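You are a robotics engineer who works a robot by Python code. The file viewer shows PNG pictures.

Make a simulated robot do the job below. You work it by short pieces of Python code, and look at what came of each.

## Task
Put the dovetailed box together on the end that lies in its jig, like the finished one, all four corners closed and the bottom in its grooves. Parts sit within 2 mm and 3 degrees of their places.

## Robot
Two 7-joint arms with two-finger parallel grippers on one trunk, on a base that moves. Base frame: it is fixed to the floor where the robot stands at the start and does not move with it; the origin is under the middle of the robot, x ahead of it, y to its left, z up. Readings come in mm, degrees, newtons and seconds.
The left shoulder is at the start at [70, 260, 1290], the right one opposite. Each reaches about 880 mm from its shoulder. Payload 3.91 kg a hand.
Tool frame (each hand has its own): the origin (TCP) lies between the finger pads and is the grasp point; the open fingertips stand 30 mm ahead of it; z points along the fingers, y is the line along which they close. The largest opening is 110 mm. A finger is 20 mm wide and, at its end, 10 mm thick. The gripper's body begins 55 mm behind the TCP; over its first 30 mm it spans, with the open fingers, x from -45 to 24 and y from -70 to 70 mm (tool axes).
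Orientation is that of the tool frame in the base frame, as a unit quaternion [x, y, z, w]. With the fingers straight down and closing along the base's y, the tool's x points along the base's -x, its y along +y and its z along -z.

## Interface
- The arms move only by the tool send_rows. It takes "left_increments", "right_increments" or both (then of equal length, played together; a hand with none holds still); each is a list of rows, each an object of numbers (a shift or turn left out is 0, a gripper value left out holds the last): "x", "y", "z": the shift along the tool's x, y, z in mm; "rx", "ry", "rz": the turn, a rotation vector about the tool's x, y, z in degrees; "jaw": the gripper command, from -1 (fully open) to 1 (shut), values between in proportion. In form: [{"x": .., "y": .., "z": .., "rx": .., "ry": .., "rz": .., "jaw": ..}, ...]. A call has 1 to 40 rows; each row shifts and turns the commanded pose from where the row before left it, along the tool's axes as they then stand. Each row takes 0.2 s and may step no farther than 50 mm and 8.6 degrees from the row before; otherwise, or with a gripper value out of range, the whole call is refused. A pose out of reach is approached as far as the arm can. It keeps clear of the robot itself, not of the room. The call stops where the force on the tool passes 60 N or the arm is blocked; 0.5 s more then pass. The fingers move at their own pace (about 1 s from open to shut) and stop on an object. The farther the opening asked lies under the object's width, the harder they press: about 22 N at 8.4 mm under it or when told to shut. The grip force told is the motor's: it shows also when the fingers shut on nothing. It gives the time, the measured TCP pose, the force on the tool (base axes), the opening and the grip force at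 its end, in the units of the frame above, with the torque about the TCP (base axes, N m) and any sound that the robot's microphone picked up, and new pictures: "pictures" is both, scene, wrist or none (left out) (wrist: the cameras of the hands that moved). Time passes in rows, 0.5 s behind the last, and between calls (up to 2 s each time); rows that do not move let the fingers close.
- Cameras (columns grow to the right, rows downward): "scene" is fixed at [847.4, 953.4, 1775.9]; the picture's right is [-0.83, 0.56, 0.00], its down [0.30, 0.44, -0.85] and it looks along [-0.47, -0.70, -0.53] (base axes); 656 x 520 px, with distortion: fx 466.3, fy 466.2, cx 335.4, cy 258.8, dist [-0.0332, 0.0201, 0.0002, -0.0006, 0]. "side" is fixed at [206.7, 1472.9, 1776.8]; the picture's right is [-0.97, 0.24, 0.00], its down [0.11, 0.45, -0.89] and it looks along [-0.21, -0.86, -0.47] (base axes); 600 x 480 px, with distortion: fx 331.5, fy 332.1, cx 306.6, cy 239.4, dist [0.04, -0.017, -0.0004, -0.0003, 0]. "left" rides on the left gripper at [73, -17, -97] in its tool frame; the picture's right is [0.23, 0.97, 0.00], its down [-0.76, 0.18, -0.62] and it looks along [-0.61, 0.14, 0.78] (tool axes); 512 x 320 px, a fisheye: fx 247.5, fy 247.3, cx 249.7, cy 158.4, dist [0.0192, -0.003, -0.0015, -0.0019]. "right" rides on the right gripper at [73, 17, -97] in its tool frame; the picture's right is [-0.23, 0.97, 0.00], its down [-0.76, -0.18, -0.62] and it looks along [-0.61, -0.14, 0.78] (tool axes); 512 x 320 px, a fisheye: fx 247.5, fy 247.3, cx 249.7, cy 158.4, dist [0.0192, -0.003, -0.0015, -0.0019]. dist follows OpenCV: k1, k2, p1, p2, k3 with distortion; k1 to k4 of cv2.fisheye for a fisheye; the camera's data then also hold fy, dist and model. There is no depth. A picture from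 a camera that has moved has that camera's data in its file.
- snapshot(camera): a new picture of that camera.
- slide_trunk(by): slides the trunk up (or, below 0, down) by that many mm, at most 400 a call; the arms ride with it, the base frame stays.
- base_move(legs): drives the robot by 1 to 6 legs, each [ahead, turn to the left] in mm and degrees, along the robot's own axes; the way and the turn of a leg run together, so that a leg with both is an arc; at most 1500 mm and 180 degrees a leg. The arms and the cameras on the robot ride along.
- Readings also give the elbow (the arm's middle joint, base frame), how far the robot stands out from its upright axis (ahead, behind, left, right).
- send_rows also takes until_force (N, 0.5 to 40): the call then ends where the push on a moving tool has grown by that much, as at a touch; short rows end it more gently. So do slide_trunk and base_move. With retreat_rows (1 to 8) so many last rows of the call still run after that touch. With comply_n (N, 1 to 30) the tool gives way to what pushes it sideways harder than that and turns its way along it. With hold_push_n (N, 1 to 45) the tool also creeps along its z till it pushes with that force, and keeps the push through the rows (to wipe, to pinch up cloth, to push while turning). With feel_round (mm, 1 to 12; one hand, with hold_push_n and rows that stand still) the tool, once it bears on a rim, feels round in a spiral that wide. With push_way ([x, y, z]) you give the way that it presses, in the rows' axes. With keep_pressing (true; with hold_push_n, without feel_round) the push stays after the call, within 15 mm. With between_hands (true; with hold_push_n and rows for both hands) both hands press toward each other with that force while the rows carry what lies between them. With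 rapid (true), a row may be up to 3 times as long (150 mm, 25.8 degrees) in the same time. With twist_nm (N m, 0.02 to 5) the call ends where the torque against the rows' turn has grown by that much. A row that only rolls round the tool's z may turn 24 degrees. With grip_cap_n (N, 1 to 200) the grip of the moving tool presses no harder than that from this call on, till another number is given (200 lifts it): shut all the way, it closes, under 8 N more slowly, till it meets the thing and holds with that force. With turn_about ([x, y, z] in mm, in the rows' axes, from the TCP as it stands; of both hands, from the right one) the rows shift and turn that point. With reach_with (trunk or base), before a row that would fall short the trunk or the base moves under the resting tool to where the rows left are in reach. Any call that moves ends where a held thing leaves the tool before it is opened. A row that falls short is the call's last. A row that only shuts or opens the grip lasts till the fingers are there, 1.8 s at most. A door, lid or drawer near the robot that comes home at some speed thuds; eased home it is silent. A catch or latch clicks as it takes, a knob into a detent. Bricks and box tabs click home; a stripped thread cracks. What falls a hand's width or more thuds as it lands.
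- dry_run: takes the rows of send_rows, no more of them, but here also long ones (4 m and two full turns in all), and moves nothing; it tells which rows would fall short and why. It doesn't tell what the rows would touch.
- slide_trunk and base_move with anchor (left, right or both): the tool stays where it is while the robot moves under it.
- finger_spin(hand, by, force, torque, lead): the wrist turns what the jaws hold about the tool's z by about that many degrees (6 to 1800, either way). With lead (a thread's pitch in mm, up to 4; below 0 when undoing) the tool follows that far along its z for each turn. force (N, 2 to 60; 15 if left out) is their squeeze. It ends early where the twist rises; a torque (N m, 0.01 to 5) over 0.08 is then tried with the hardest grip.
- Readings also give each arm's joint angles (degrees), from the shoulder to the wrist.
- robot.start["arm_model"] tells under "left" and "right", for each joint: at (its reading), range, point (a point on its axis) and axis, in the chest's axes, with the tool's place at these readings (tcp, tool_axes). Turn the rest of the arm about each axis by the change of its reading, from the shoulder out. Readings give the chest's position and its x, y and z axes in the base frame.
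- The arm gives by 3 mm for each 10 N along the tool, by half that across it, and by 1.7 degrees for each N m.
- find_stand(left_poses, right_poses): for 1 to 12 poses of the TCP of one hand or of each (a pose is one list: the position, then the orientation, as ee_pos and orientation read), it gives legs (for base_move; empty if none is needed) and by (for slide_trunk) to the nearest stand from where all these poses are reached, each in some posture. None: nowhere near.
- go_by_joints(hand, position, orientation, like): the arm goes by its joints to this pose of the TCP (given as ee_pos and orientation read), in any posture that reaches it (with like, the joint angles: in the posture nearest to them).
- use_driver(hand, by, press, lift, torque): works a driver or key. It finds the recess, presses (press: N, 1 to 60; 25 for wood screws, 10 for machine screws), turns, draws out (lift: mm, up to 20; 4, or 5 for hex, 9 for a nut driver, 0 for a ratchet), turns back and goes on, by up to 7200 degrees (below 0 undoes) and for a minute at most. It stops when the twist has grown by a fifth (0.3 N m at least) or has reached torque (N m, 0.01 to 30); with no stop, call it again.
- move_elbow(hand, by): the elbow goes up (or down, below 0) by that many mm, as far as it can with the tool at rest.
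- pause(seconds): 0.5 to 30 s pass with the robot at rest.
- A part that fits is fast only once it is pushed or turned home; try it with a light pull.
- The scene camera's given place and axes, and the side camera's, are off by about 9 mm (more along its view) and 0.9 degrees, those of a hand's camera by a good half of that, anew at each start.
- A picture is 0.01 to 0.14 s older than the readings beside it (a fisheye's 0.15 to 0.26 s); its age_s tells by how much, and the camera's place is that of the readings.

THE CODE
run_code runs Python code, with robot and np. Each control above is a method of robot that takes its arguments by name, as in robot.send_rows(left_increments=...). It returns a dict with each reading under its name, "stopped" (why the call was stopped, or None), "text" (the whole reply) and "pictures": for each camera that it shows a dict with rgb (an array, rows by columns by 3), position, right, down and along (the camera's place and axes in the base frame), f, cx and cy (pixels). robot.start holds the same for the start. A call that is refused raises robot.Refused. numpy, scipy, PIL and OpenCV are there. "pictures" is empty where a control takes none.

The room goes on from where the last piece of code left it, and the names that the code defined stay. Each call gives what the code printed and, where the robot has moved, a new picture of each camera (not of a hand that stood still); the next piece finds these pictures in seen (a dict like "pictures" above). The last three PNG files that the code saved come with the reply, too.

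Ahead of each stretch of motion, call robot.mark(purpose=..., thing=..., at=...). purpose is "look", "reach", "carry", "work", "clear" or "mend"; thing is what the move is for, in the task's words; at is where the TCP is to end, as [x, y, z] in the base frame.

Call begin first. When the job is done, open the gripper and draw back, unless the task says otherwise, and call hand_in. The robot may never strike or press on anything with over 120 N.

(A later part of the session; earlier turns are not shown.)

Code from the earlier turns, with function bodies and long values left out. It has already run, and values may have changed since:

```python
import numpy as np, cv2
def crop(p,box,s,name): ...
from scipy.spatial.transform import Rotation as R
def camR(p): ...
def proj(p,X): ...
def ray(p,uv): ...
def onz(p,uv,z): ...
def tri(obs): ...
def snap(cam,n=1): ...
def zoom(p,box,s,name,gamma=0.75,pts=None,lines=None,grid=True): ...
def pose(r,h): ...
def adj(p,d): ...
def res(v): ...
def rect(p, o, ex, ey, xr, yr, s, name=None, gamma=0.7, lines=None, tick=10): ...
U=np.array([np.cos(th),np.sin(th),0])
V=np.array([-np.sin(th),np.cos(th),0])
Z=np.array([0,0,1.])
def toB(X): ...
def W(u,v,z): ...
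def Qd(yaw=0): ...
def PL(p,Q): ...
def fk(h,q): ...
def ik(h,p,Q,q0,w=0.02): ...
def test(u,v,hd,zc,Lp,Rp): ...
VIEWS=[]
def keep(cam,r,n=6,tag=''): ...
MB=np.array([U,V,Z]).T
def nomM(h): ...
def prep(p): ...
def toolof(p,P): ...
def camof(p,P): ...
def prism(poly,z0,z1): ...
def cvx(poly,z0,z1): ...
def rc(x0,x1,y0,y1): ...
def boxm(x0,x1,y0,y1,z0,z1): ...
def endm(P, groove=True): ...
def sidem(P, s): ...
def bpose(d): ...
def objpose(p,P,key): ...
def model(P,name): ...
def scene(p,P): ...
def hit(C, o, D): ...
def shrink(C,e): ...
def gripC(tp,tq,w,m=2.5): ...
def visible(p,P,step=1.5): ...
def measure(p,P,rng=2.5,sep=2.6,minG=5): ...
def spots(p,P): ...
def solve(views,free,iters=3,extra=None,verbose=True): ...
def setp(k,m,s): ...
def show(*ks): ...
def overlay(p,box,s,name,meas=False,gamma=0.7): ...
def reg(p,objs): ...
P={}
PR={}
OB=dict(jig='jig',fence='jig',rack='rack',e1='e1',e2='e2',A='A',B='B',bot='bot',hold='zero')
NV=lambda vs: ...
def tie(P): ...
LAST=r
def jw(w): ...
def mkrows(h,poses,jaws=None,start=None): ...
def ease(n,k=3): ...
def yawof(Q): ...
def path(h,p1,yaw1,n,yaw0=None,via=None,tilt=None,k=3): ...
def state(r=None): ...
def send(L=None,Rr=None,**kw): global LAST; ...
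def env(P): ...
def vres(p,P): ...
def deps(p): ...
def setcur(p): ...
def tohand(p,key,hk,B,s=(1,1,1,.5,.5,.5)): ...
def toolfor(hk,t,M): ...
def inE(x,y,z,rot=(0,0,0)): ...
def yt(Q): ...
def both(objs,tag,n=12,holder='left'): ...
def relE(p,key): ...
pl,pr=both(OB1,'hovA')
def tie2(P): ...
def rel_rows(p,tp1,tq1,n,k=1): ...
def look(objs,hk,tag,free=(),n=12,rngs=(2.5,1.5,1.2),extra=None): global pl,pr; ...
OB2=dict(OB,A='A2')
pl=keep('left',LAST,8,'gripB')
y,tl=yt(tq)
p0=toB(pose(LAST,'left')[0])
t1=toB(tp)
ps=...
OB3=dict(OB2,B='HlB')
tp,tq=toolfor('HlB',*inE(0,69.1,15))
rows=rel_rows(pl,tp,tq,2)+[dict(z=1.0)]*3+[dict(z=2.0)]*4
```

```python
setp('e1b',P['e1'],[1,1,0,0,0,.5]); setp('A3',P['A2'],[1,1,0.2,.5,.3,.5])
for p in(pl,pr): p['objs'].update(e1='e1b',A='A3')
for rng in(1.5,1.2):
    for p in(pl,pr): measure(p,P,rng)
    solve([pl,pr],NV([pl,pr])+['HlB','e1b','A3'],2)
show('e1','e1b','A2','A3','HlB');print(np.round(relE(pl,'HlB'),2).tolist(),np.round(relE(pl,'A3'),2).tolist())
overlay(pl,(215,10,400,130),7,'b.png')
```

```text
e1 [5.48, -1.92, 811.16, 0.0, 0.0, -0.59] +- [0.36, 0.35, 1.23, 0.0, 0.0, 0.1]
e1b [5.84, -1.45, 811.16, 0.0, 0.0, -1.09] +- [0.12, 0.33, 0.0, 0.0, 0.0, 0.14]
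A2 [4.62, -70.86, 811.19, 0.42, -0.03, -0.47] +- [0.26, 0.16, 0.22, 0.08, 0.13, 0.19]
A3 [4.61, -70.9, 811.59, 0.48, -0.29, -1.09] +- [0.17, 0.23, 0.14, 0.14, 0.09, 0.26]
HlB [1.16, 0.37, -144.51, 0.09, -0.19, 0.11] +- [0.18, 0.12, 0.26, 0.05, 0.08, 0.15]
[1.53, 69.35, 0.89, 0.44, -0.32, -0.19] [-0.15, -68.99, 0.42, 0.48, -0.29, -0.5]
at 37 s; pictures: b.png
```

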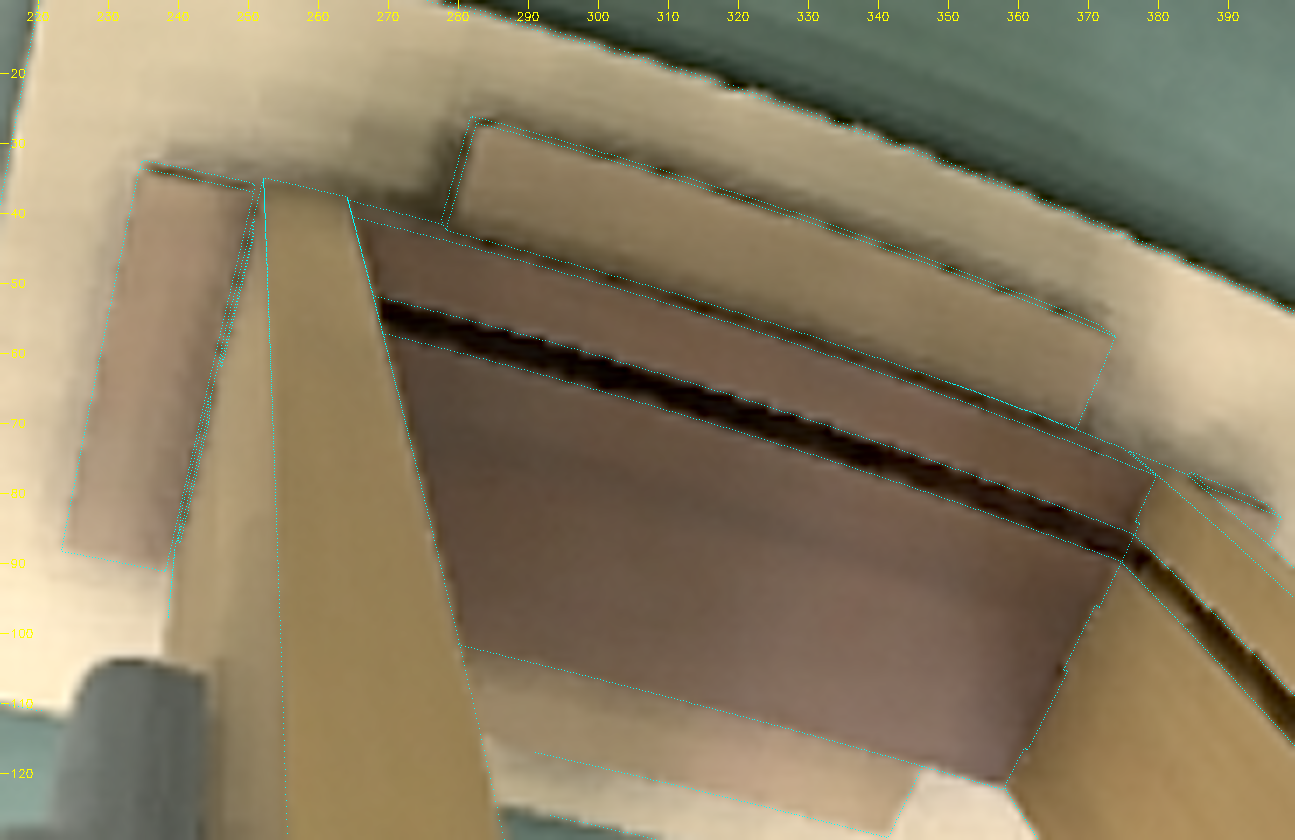

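```python
robot.mark(purpose='clear',thing='the second side',at=(toolof(pl,P)[0]).tolist())
send([dict(x=-0.8,z=0.2),dict(z=0.7),dict(jaw=jw(36))])
setp('e1c',P['e1b'],[1,1,0,0,0,.5]); setp('A3',P['A2'],[1,1,0.2,.5,.3,.5]); setp('B3',np.r_[toB(inE(.8,69.3,0)[0]),0,0,P['e1b'][5]],[1,1,.2,.5,.3,.5])
OB4=dict(OB,e1='e1c',A='A3',B='B3')
look(OB4,None,'relB',free=['e1c','A3','B3'],n=8)
def relE(p,key,ref=None):
    t,M=objpose(p,P,key); te,Me=bpose(P[ref or p['objs']['e1']]); return np.r_[Me.T@(t-te),R.from_matrix(Me.T@M).as_rotvec(degrees=True)]
for k in('A3','B3'): print(k,np.round(relE(pl,k),2).tolist())
overlay(pl,(195,0,512,280),4,'b.png')
```

```text
left uvz [4.7, 67.13, 954.9] yaw 179.13 tilt [0.25, -0.07] F [-0.3, -0.6, -0.2] T [0.03, 0.01, -0.01] w 35.5 0.0 [96.0, 15.0, -115.0, 115.0, -66.0, -4.0, 6.0]
right uvz [70.53, -260.44, 945.4] yaw -179.93 tilt [-0.04, 0.23] F [-0.7, 0.4, 0.3] T [0.02, 0.01, 0.03] w 86.1 0.1 [94.0, 28.0, -114.0, 105.0, -68.0, -2.0, -13.0]
stopped None t 37.6 []
[0.1 0.1]
n30 [-0.69, -0.26, -0.12, -0.02, -0.0, 0.01] +- [0.24, 0.18, 0.17, 0.04, 0.08, 0.05]
n31 [0.42, 0.66, 0.29, -0.01, -0.13, -0.04] +- [0.22, 0.18, 0.39, 0.07, 0.09, 0.04]
e1c [5.56, -1.07, 811.16, 0.0, 0.0, -0.95] +- [0.14, 0.27, 0.0, 0.0, 0.0, 0.15]
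A3 [4.51, -70.81, 811.49, 0.34, -0.15, -0.83] +- [0.18, 0.22, 0.13, 0.14, 0.09, 0.25]
B3 [6.57, 67.59, 811.29, 0.16, -0.23, -1.01] +- [0.23, 0.19, 0.16, 0.08, 0.1, 0.17]
tools [4.53, 66.84, 955.24] [70.46, -259.94, 945.44]
A3 [0.11, -69.75, 0.33, 0.34, -0.15, 0.11]
B3 [-0.13, 68.67, 0.13, 0.16, -0.22, -0.06]
at 38 s; pictures: scene, left, side, b.png
```

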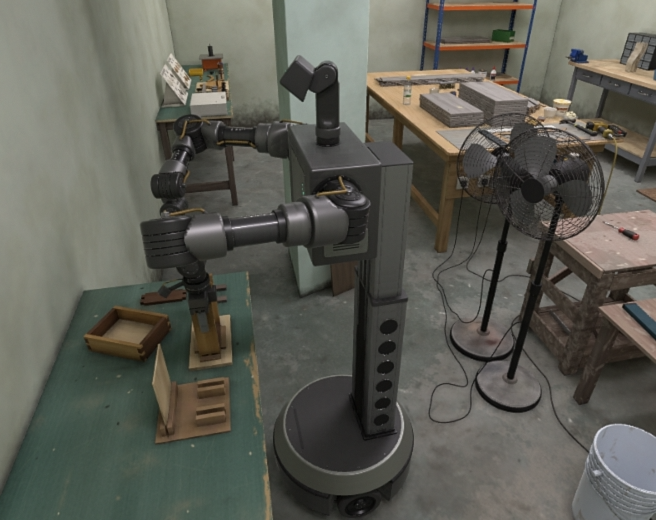

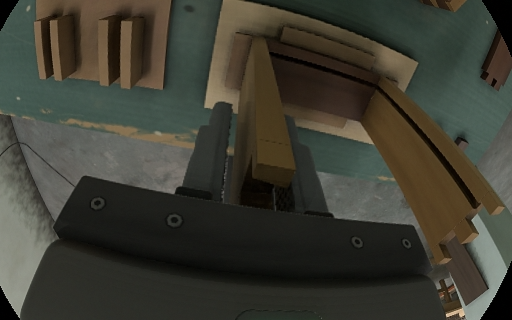

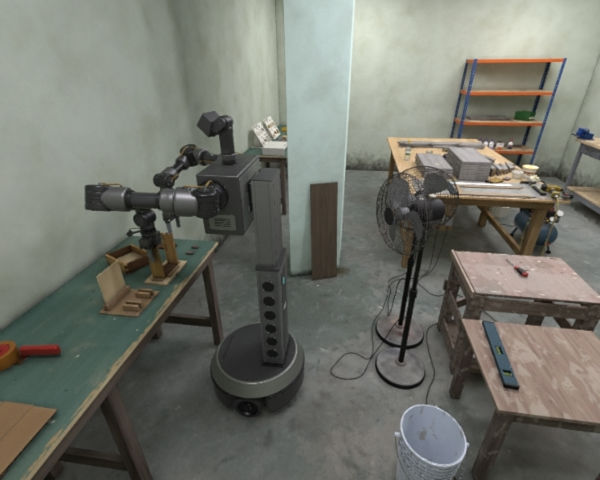

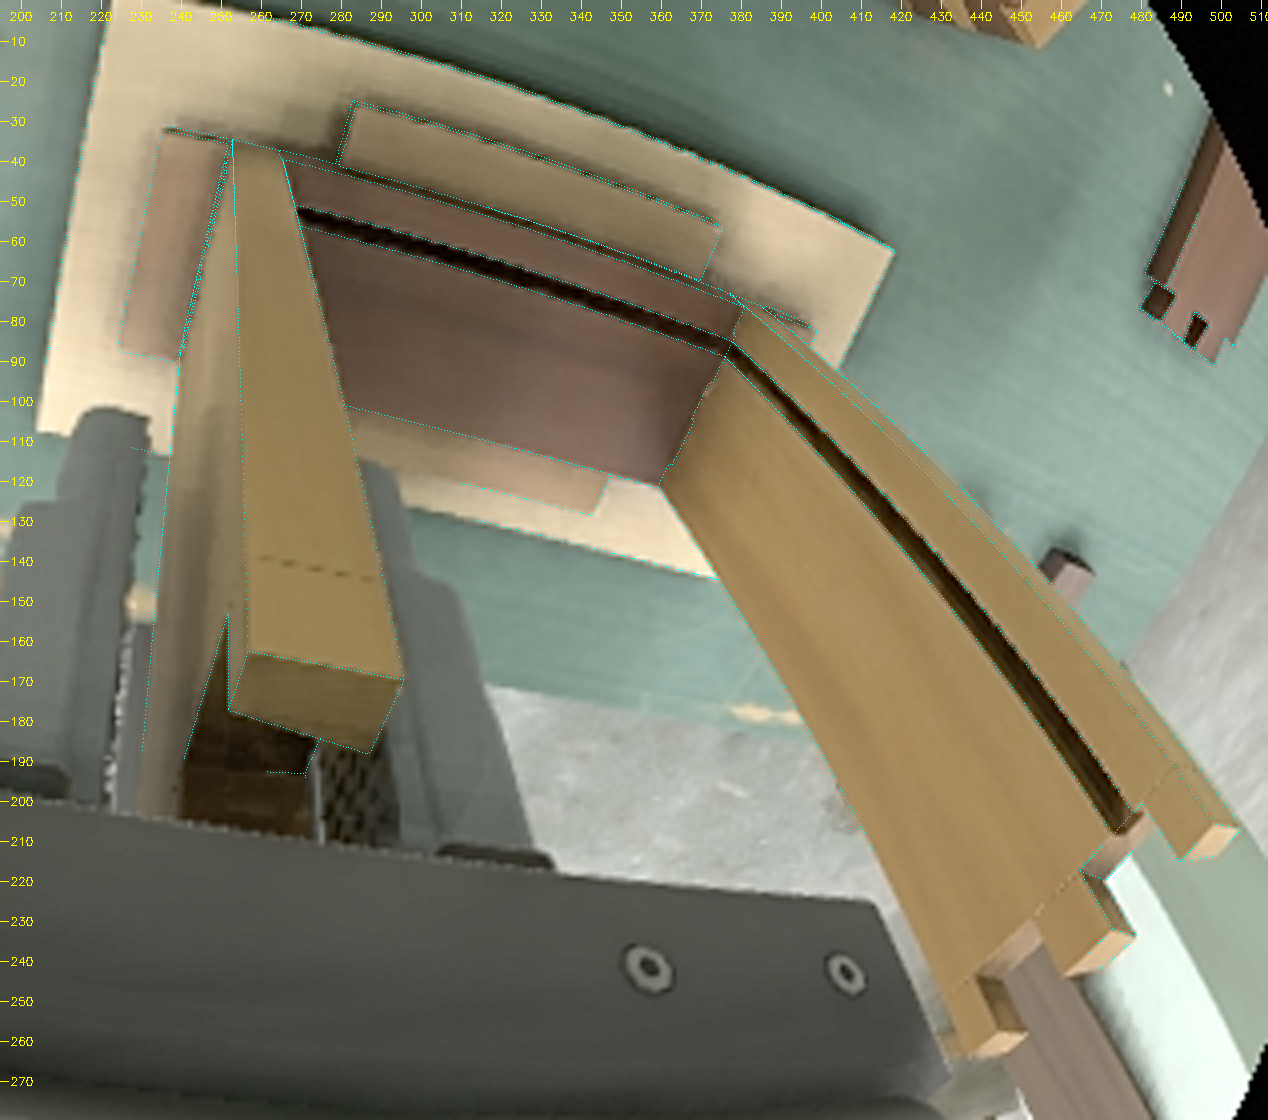

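```python
def path2(h,p1,yaw1,n,via,rw,yaw0=None,tilt=None,k=3,start=None):
    pts=[a for a,b in path(h,p1,yaw1,n,via=via,k=k)]
    p0,Q0=pose(LAST,h); y0=yawof(Q0); y0+=360*round(((yaw0 if yaw0 is not None else yaw1)-y0)/360)
    e0=(Q0*Qd(y0).inv()).as_rotvec(); e1=np.zeros(3) if tilt is None else MB@np.radians(tilt)
    ts=np.r_[np.zeros(rw[0]),ease(rw[1]-rw[0],1),np.ones(n-rw[1])]
    return [(q,R.from_rotvec(e0+(e1-e0)*t)*Qd(y0+(yaw1-y0)*t)) for q,t in zip(pts,ts)]
setcur(pl); p0=toB(pose(LAST,'left')[0])
tg=W(108,265,1030)
ps=path2('left',tg,269.4,17,[W(p0[0],p0[1],1030),W(p0[0],p0[1],1058),W(30,115,1062),W(105,258,1058)],(5,17),yaw0=180)
print(np.array([np.r_[toB(a),yawof(b)] for a,b in ps]))
rows=mkrows('left',ps,[None]*8+[30]*9)
robot.mark(purpose='reach',thing='the bottom',at=tg.tolist())
send(rows)
pl=keep('left',LAST,12,'preBot'); reg(pl,OB4); PR['n%d'%pl['id']]=(np.zeros(6),np.array([1,1,1,.15,.15,.15]))
pl['skip']=['bot']
for rng in(3,1.5): measure(pl,P,rng); spots(pl,P); print(solve([pl],NV([pl])))
show(*NV([pl]))
overlay(pl,(100,0,420,240),4,'a.png',True)
```

```text
[[   4.5   66.8  961.1  179.1]
 [   4.5   66.8  972.9  179.1]
 [   4.5   66.8  990.6  179.1]
 [   4.5   66.8 1014.1  179.1]
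 [   4.5   66.8 1037.7  179.1]
 [   9.3   75.8 1056.6 -176.8]
 [  20.1   96.2 1060.4 -168.6]
 [  31.   117.1 1061.  -160.4]
 [  42.   137.9 1061.  -152.2]
 [  53.   158.8 1060.7 -144. ]
 [  63.9  179.6 1060.2 -135.7]
 [  74.8  200.5 1059.3 -127.5]
 [  85.7  221.3 1056.9 -119.3]
 [  96.2  241.6 1051.6 -111.1]
 [ 103.5  255.7 1043.9 -102.9]
 [ 107.   262.9 1035.4  -94.7]
 [ 108.   265.  1030.   -90.6]]
left uvz [108.02, 264.85, 1028.4] yaw -90.67 tilt [-0.25, 0.04] F [0.4, 0.5, -0.4] T [0.03, 0.0, -0.01] w 29.4 0.1 [106.0, 38.0, -118.0, 98.0, -71.0, 10.0, 57.0]
right uvz [70.49, -260.34, 945.2] yaw -179.93 tilt [-0.04, 0.23] F [1.0, 0.5, 0.1] T [0.0, 0.02, 0.0] w 86.1 0.1 [94.0, 28.0, -114.0, 105.0, -68.0, -2.0, -13.0]
stopped None t 41.4 []
[0.6]
[0.5]
n32 [0.42, 1.33, 0.46, 0.03, -0.12, -0.23] +- [0.57, 0.66, 0.77, 0.13, 0.12, 0.1]
at 41 s; pictures: scene, left, side, a.png
```

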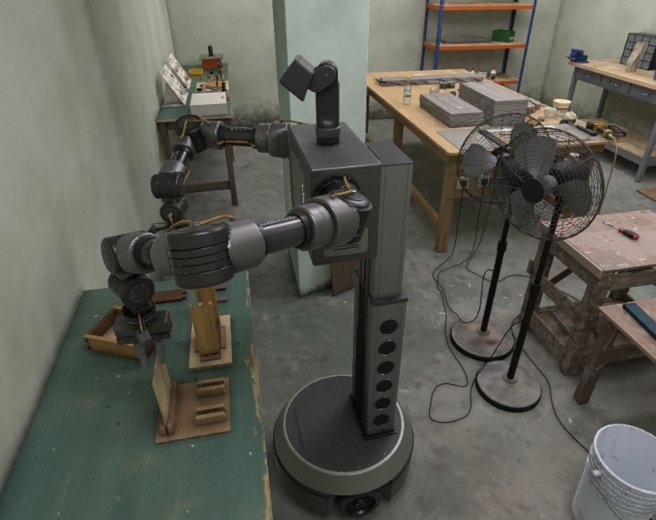

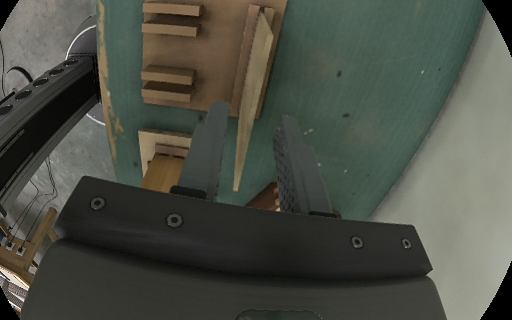

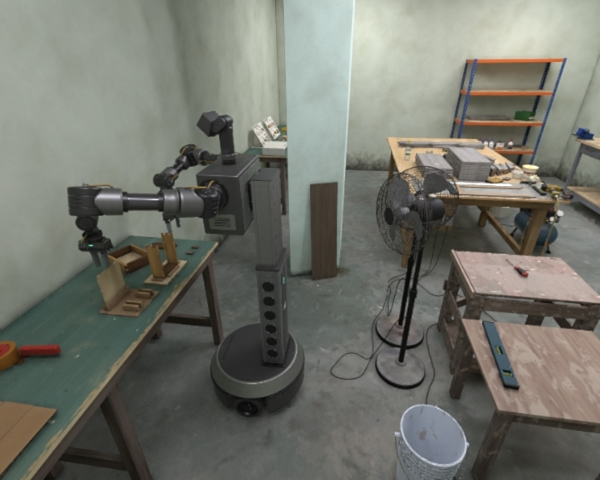

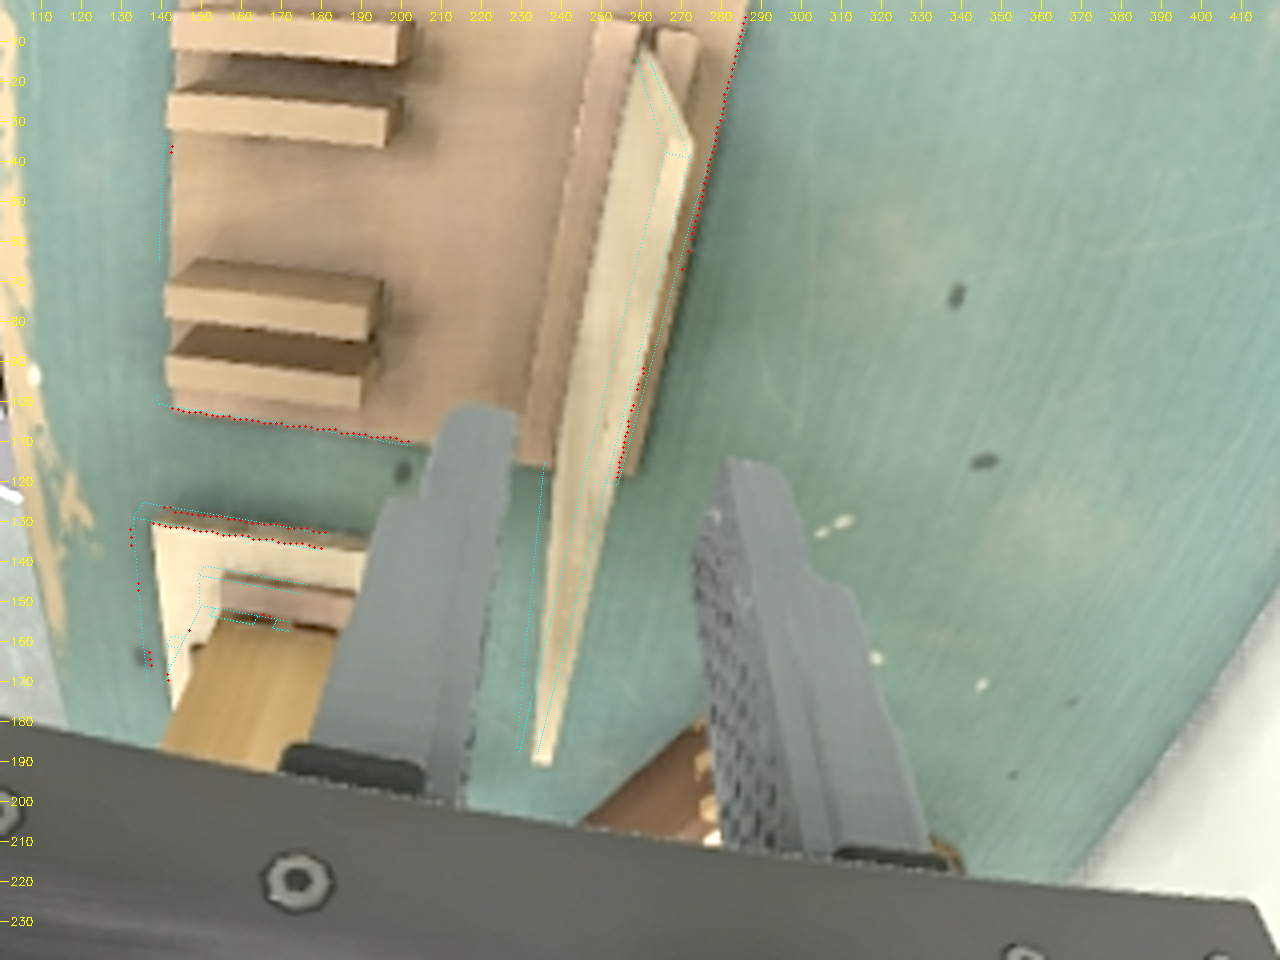

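```python
pl['PT']=[('jig','-a,b,0',(137.7,129.8)),('rack','-ra,-rb,0',(143,101.7)),('sp','sps5',(200.5,117.8)),('sp','sps1',(135.5,164))]
pl['M']=[];pl['S']=[]; k='n%d'%pl['id']; PR[k]=(np.zeros(6),np.array([2,2,2,.5,.5,1]))
solve([pl],[k]); show(k)
for rng in(2.5,1.5): measure(pl,P,rng); spots(pl,P); print(solve([pl],NV([pl])))
show(k); print(np.round(pl['tq'].inv().as_matrix()@camR(pl),4).T.tolist(), pl['tq'].inv().apply(pl['position']-pl['tp']))
overlay(pl,(120,0,300,205),5,'a.png',True)
```

```text
n32 [-1.3, 0.19, 0.73, 0.02, 0.34, -1.81] +- [1.58, 1.58, 1.78, 0.36, 0.31, 0.42]
[0.1]
[0.1]
n32 [-0.3, -0.02, 2.28, 0.04, 0.26, -2.25] +- [0.97, 1.19, 0.76, 0.22, 0.23, 0.1]
[[0.2268, 0.9739, 0.001], [-0.7618, 0.178, -0.6229], [-0.6068, 0.1405, 0.7823]] [ 73.6 -17.2 -99.1]
at 41 s; pictures: a.png
```

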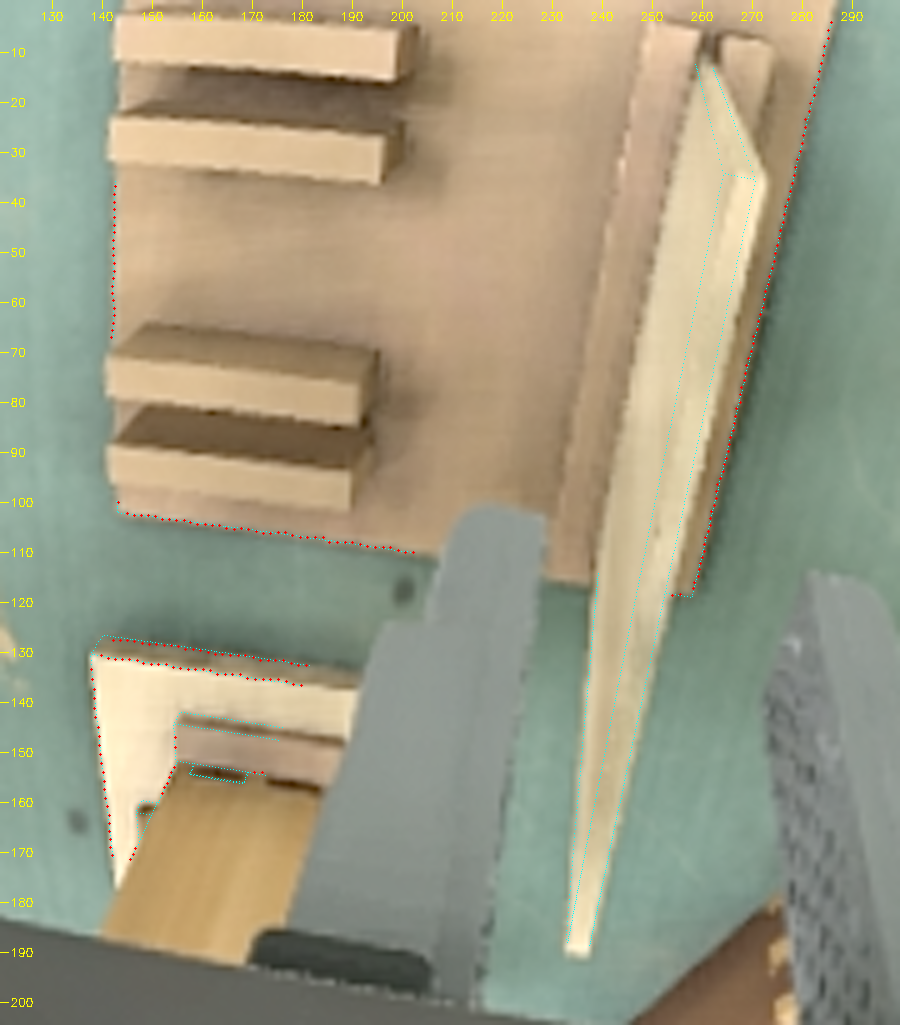

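```python
r=robot.snapshot(camera='left'); print(r['text']); q=r['pictures']['left']; print(q['age_s'],pl['age_s'])
q2=snap('left',8)
a=np.hstack([pl['rgb'][0:220,120:300],q2['rgb'][0:220,120:300],np.clip(128+4*(q2['rgbf']-pl['rgbf']),0,255).astype(np.uint8)[0:220,120:300]])
crop(a,(0,0,540,220),2.6,'a.png')
```

```text
taken
0.232 0.232
at 41 s; pictures: a.png
```

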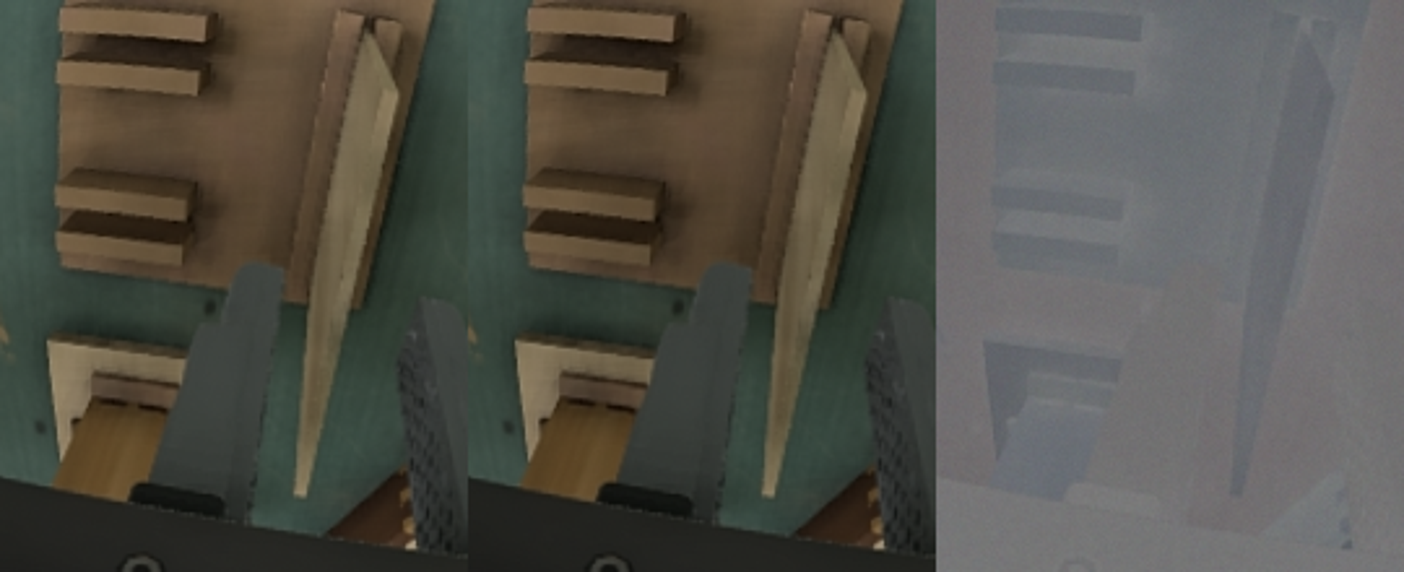

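```python
LAST=robot.pause(seconds=0.5); state()
pl=keep('left',LAST,12,'preBot2'); reg(pl,OB4); k='n%d'%pl['id']; PR[k]=(np.zeros(6),np.array([1,1,1,.15,.15,.3]))
pl['skip']=['bot']
for rng in(3,1.5): measure(pl,P,rng); spots(pl,P); print(solve([pl],NV([pl])))
show(k)
overlay(pl,(120,0,300,205),5,'a.png',True)
```

```text
left uvz [108.15, 264.8, 1028.6] yaw -90.10 tilt [-0.16, -0.03] F [-0.5, -0.4, 1.2] T [-0.01, -0.03, -0.01] w 29.4 0.0 [106.0, 38.0, -118.0, 98.0, -71.0, 10.0, 58.0]
right uvz [70.53, -260.44, 945.3] yaw -179.93 tilt [-0.04, 0.23] F [-0.6, -0.8, 0.7] T [0.02, -0.05, -0.01] w 86.1 0.1 [94.0, 28.0, -114.0, 105.0, -68.0, -2.0, -13.0]
stopped None t 41.9 []
[0.2]
[0.3]
n33 [0.03, 1.29, 1.31, 0.06, 0.02, -0.5] +- [0.54, 0.65, 0.54, 0.11, 0.11, 0.08]
at 42 s; pictures: scene, side, a.png
```

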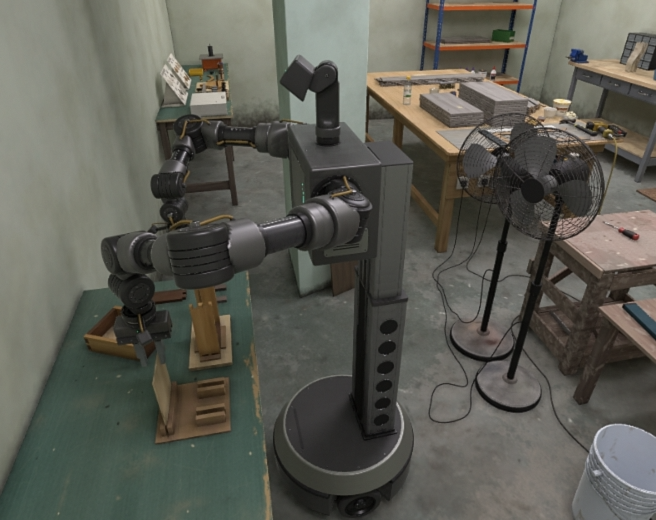

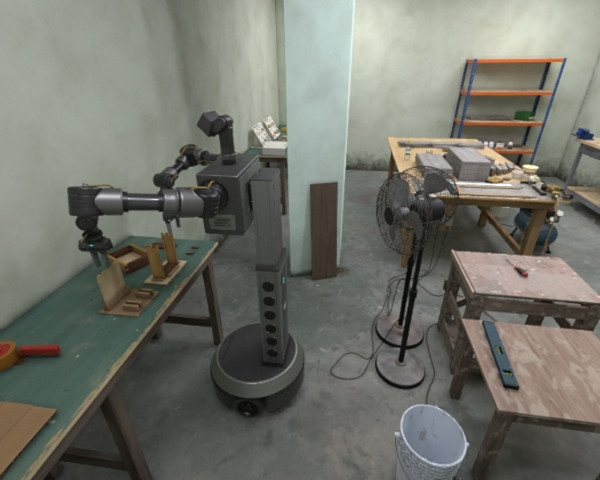

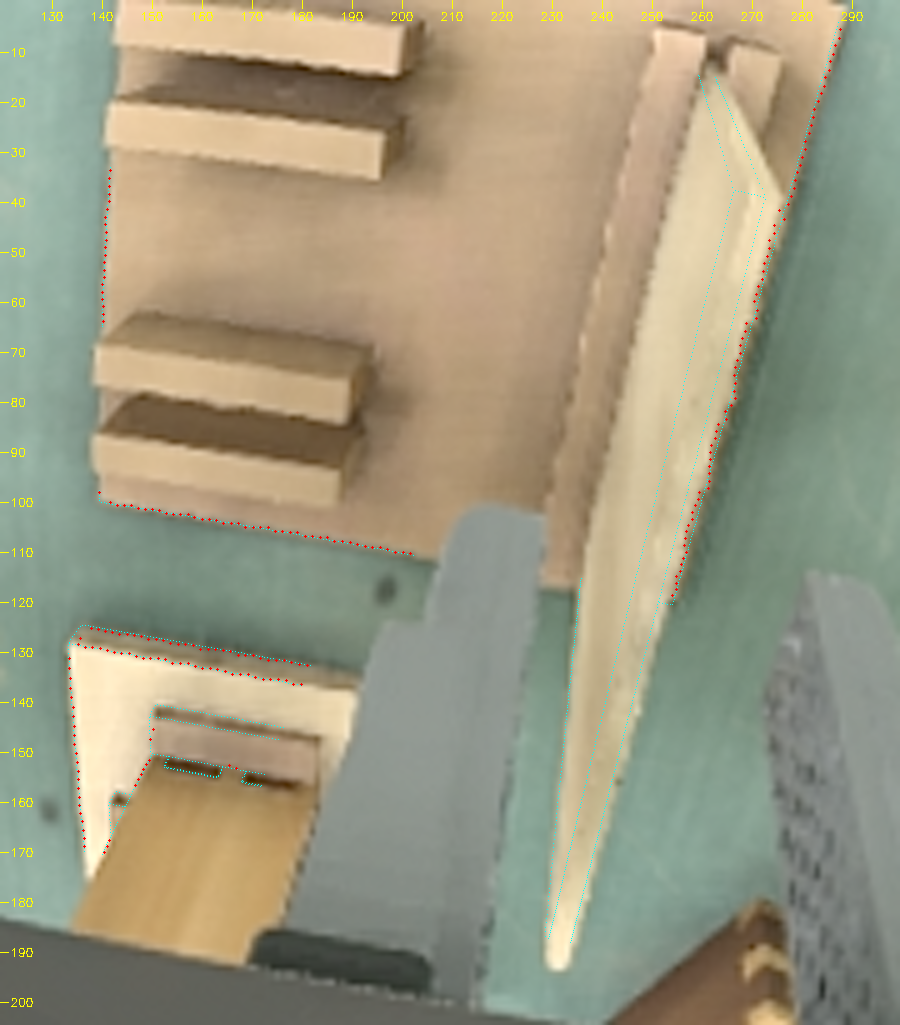

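```python
v32,v33=VIEWS[32],VIEWS[33]
v32['PT']=[('bot','-bt,-bw,bh',(233,190.5)),('bot','bt,-bw,bh',(237.7,190.8)),('bot','bt,bw,bh',(273,35.5))]
v33['PT']=[('bot','-bt,-bw,bh',(229,193.3)),('bot','bt,-bw,bh',(233.7,193.6)),('bot','bt,bw,bh',(276,39.5))]
PR['n33']=(np.zeros(6),np.array([1.2,1.2,1.2,.15,.15,.8])); PR['n32']=(np.zeros(6),np.array([1.5,1.5,2,.2,.2,3]))
VIEWS[2]['PT']=[('bot','0,-bw,bh',(276,180.3))]
VIEWS[4]['PT']=[('bot','0,-bw,bh',(158.6,343)),('bot','0,bw,bh',(152.2,384))]
vs=[VIEWS[i] for i in(0,2,3,4,5,23,32,33)]
for p in(v32,v33): p['skip']=[]
for p in vs: p['M']=[m for m in p.get('M',[]) if m[0]!='bot']
tb=lambda P:np.array([(P['bot'][2]-P['rack'][2])/0.05])
solve(vs,['bot','botd','n32','n33'],4,tb); show('bot','botd')
for rng in(1.5,1.2):
    for p in vs: measure(p,P,rng)
    print(solve(vs,['bot','botd','n32','n33'],2,tb))
show('bot','botd','n32','n33')
overlay(v33,(200,0,300,205),6,'a.png',True);overlay(VIEWS[2],(250,110,360,205),8,'b.png',True)
```

```text
bot [107.51, 246.28, 805.39, 0.01, 0.44, -0.35] +- [2.6, 1.1, 0.05, 0.29, 0.85, 0.18]
botd [4.18, 134.55, 173.33] +- [0.41, 0.9, 0.96]
[0.2 0.1 0.2 0.1 0.2 0.1 0.1 0.2 0. ]
[0.2 0.1 0.2 0.1 0.1 0.1 0.1 0.2 0. ]
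bot [107.77, 245.91, 805.39, -0.02, 0.26, -0.6] +- [0.3, 0.59, 0.05, 0.19, 0.13, 0.09]
botd [3.9, 134.77, 172.61] +- [0.14, 0.75, 0.8]
n32 [-0.64, 0.01, 2.9, 0.08, 0.13, -2.25] +- [0.32, 0.54, 0.53, 0.1, 0.08, 0.07]
n33 [-0.53, 1.06, -0.08, 0.01, 0.08, -0.47] +- [0.3, 0.53, 0.51, 0.1, 0.08, 0.07]
at 42 s; pictures: a.png, b.png
```

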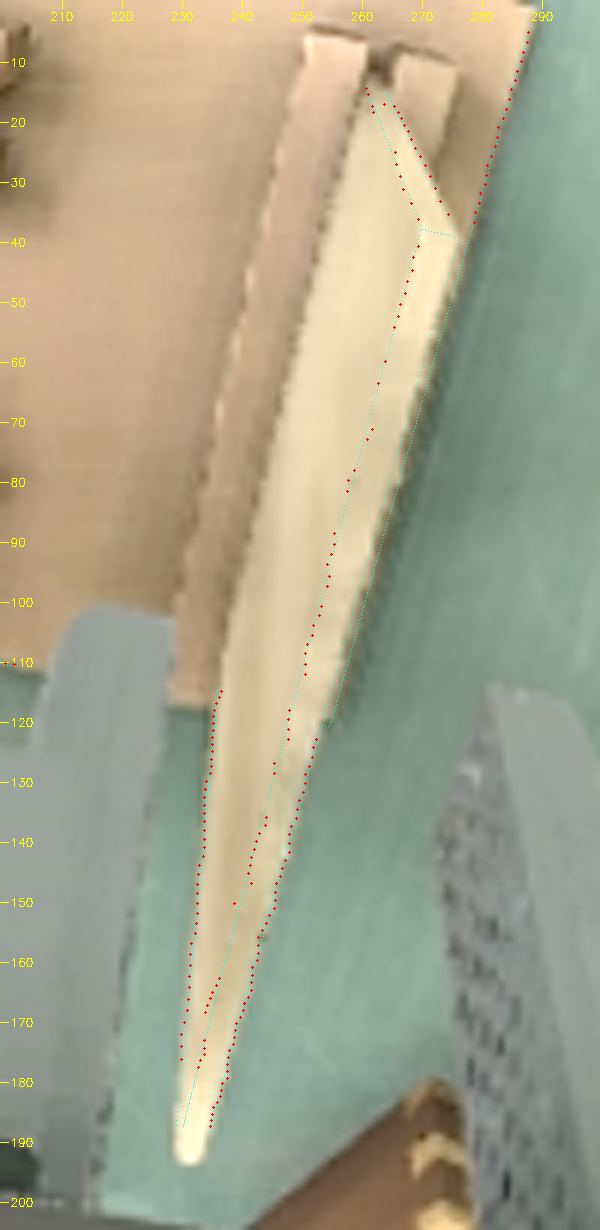

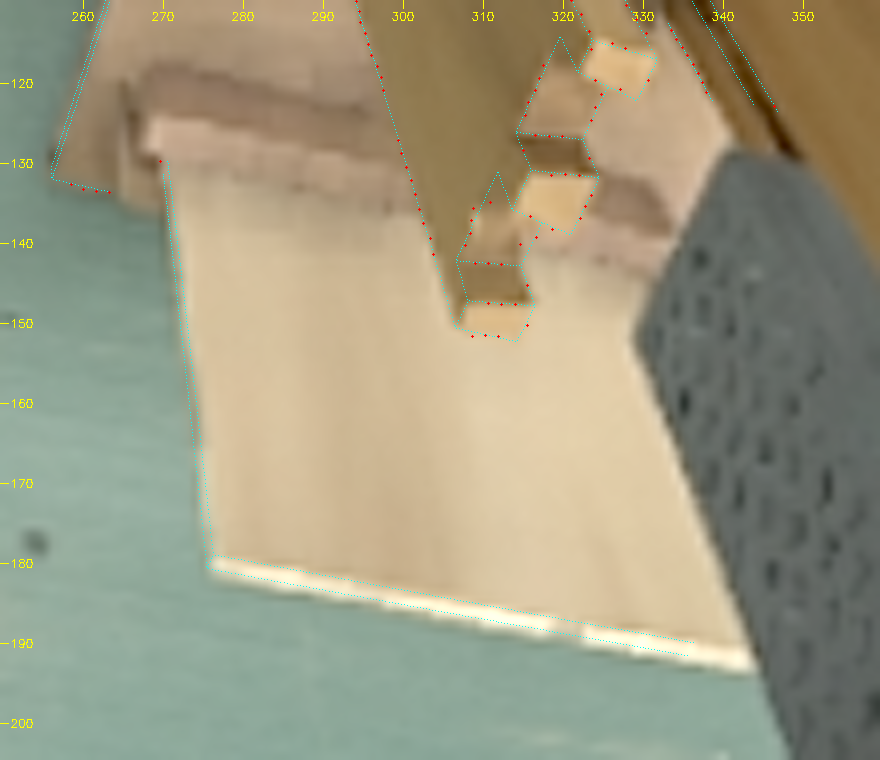

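```python
p0,Q0=pose(LAST,'left'); tg=W(108.6,266,946)
rows=mkrows('left',[(p0+(tg-p0)*t,Q0) for t in ease(5,2)])
robot.mark(purpose='reach',thing='the bottom',at=tg.tolist())
send(rows+[{'jaw':1.0}])
pl=keep('left',LAST,12,'gripBot'); reg(pl,OB4); k='n%d'%pl['id']; PR[k]=(np.zeros(6),np.array([1,1,1,.15,.15,.2]))
pl['skip']=['bot']
for rng in(3,1.5): measure(pl,P,rng); spots(pl,P); print(solve([pl],NV([pl])))
show(k)
overlay(pl,(100,0,360,235),4.5,'a.png',True)
```

```text
left uvz [108.34, 268.42, 946.3] yaw -90.42 tilt [-0.16, -0.44] F [1.9, -1.0, -0.2] T [-0.04, -0.24, -0.1] w 3.7 21.7 [97.0, 37.0, -120.0, 95.0, -63.0, 3.0, 55.0]
right uvz [70.68, -260.27, 945.2] yaw -179.93 tilt [-0.04, 0.23] F [-0.2, -0.8, 0.2] T [-0.01, -0.02, 0.0] w 86.1 0.2 [94.0, 28.0, -114.0, 105.0, -68.0, -2.0, -13.0]
stopped None t 44.6 []
[0.2]
[0.2]
n34 [-1.2, 0.27, -0.39, 0.03, 0.03, 0.13] +- [0.39, 0.56, 0.42, 0.12, 0.12, 0.1]
at 45 s; pictures: scene, left, side, a.png
```

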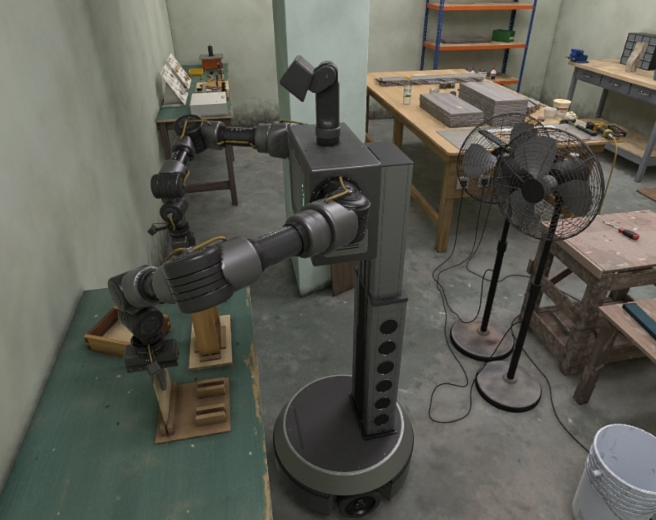

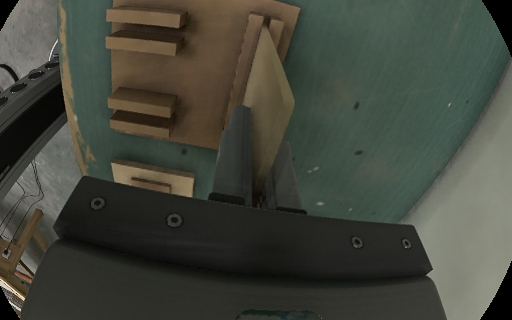

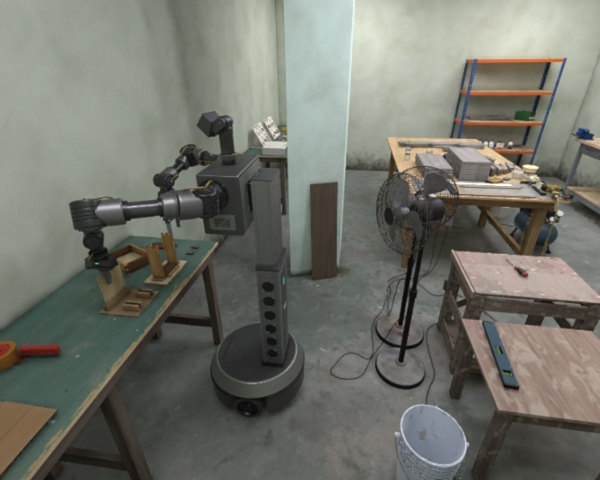

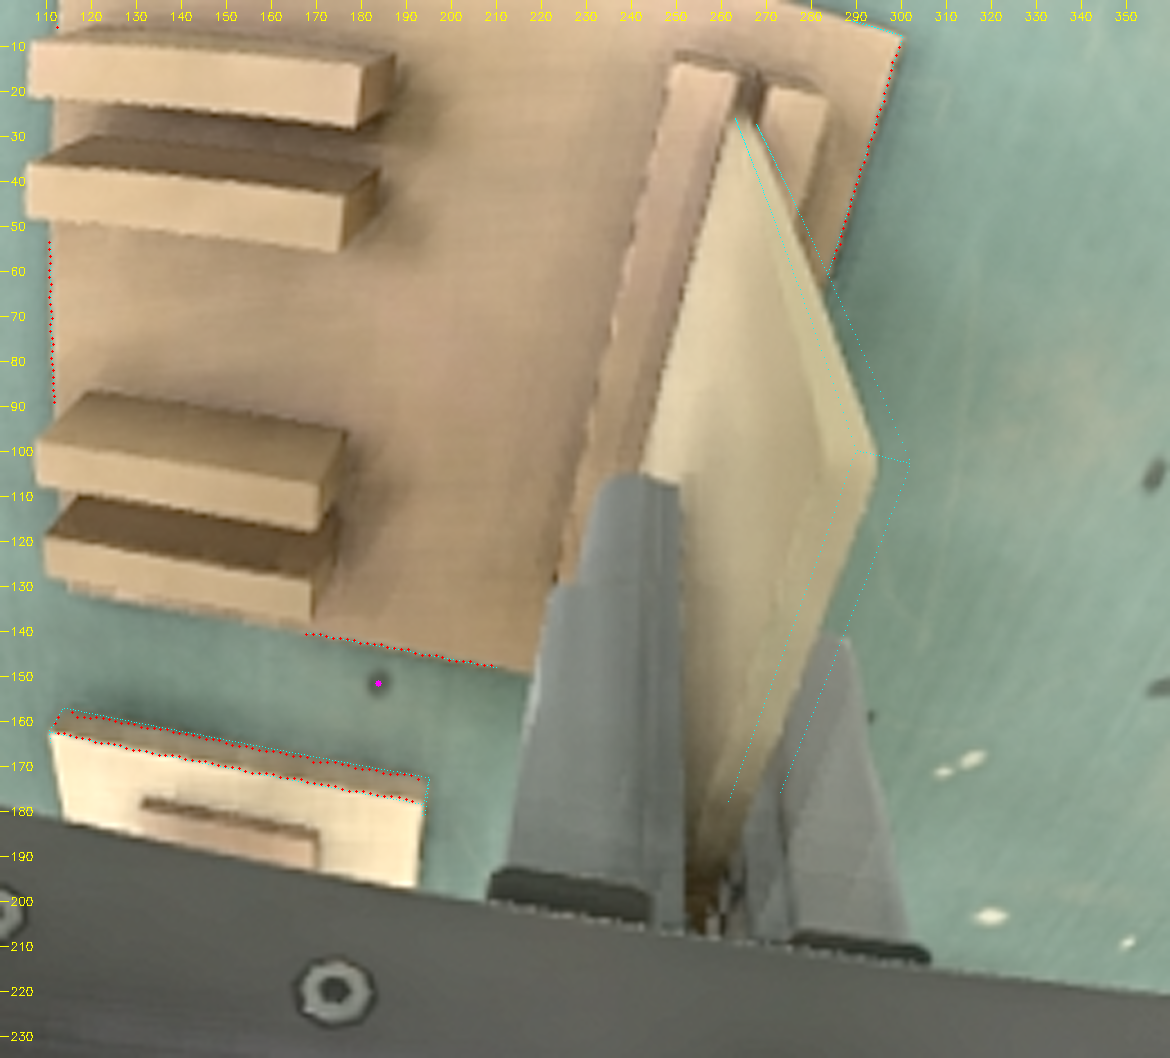

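```python
setcur(pl)
tohand(pl,'bot','HlP',[[0,1,0],[1,0,0],[0,0,-1]],s=(.5,1.5,1,.6,.3,.5))
P['HlP'][[0,4,5]]=[0.2,0,0]; PR['HlP']=(P['HlP'].copy(),PR['HlP'][1])
P['e1']=P['e1c'].copy()
def topof(key,x,y,z):
    t,M=bpose(P[key]); return t+M@np.array([x,y,z])
gA=topof('A3',16.5,0,177); gB=topof('B3',16.5,0,177); print(toB(gA),toB(gB),np.linalg.norm(gA-gB))
c=(gA+gB)/2; d=gB-gA; yw=np.degrees(np.arctan2(-d@U,d@V)); print(yw)
tp,tq=toolfor('HlP',c+Z*20,MB@R.from_euler('z',yw,degrees=True).as_matrix()); y,tl=yt(tq); print(toB(tp),y,tl)
p0=toB(pose(LAST,'left')[0]); t1=toB(tp)
ps=path('left',tp,y,17,via=[W(p0[0],p0[1],p0[2]+45),W(p0[0],p0[1],p0[2]+130),W(p0[0]-15,p0[1]-45,t1[2]+22),W(t1[0]+6,t1[1]+20,t1[2]+22)],tilt=tl)
print(np.array([toB(a) for a,b in ps]))
rows=mkrows('left',ps)+[{},{}]
print(robot.dry_run(left_increments=rows)['text'])
```

```text
HlP [0.06, -21.74, -141.19, 0.12, 0.66, -0.27] +- 0
[ 20.5 -72.1 988.5] [ 22.4  66.8 988.4] 138.94426605829292
-0.7557517516118463
[  21.5   19.4 1149.6] -90.75570820677065 [-0.1  0.  -0. ]
[[ 106.8  268.   954.4]
 [ 106.8  268.   970.1]
 [ 106.8  268.   993.7]
 [ 106.8  268.  1025.2]
 [ 106.3  266.5 1056.6]
 [ 104.1  259.8 1087.2]
 [ 100.5  249.  1116.5]
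 [  94.9  232.5 1142.4]
 [  86.3  207.4 1159. ]
 [  76.4  178.8 1167.5]
 [  66.   149.4 1171.1]
 [  55.7  119.7 1171.5]
 [  45.3   90.  1170.2]
 [  35.1   60.4 1166.7]
 [  27.8   38.7 1161.1]
 [  23.3   25.2 1154.5]
 [  21.5   19.4 1149.6]]
every row is in reach
at 45 s; pictures: scene, side
```

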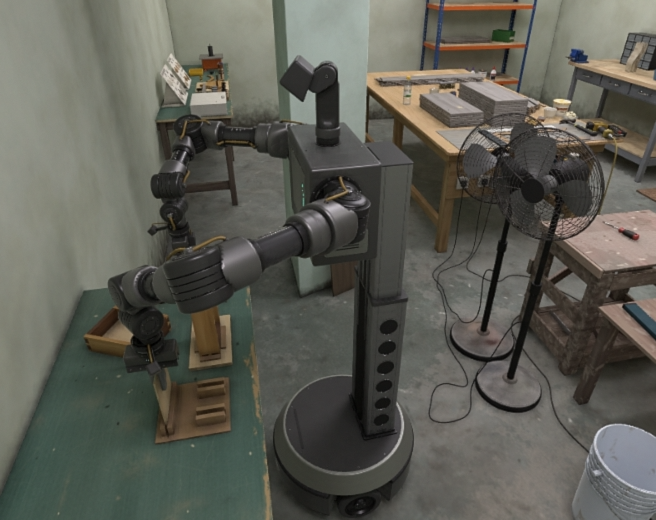

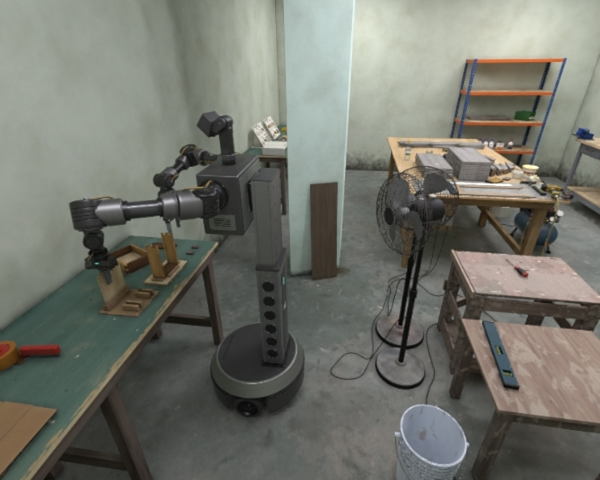

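```python
robot.mark(purpose='carry',thing='the bottom',at=tp.tolist())
send(rows)
OB5=dict(OB4,bot='HlP')
setp('A4',P['A3'],[.3,.3,.3,.3,.2,.3]);setp('B4',P['B3'],[.3,.3,.3,.3,.2,.3]); OB5.update(A='A4',B='B4')
look(OB5,'HlP','hovP',free=['A4','B4'],rngs=(3,2,1.2))
def rep():
    t,M=objpose(pl,P,'HlP')
    for key,s in((pl['objs']['A'],-1),(pl['objs']['B'],1)):
        c=t+M@np.array([0,s*P['botd'][1]/2,0]); ts,Ms=bpose(P[key]); print(key,'corner in side frame',np.round(Ms.T@(c-ts)-[np.mean(P['gr'][:2]),0,P['Ls'][0]-12],2).tolist())
rep()
overlay(pl,(150,0,350,220),6,'a.png',True)
```

```text
left uvz [23.76, 16.28, 1149.6] yaw -90.83 tilt [-0.09, 0.07] F [0.4, 0.1, -0.7] T [0.04, -0.01, 0.02] w 3.7 22.0 [122.0, 10.0, -109.0, 112.0, -66.0, 24.0, 100.0]
right uvz [70.49, -260.34, 945.4] yaw -179.93 tilt [-0.04, 0.23] F [0.1, 0.2, -0.1] T [0.0, 0.0, 0.01] w 86.1 0.1 [94.0, 28.0, -114.0, 105.0, -68.0, -2.0, -13.0]
stopped None t 48.5 []
[0.2 0.1]
n35 [-0.27, 1.03, -0.6, 0.03, -0.06, 0.05] +- [0.43, 0.5, 0.49, 0.07, 0.07, 0.07]
n36 [0.52, 0.38, 0.23, 0.0, -0.09, -0.04] +- [0.22, 0.18, 0.39, 0.07, 0.08, 0.03]
HlP [-0.35, -21.54, -141.4, 0.37, 0.2, 0.02] +- [0.18, 0.54, 0.81, 0.2, 0.08, 0.21]
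A4 [4.6, -70.8, 811.57, 0.39, -0.19, -0.79] +- [0.17, 0.21, 0.23, 0.15, 0.1, 0.28]
B4 [6.54, 67.68, 811.47, 0.16, -0.09, -1.11] +- [0.21, 0.26, 0.25, 0.13, 0.1, 0.23]
rel [16.25, -2.91, 196.91, 0.39, 0.26, 0.19]
tools [22.52, 17.21, 1149.48] [70.66, -260.06, 945.41]
A4 corner in side frame [0.39, 0.74, 19.29]
B4 corner in side frame [-0.05, -3.68, 20.36]
at 49 s; pictures: scene, left, side, a.png
```

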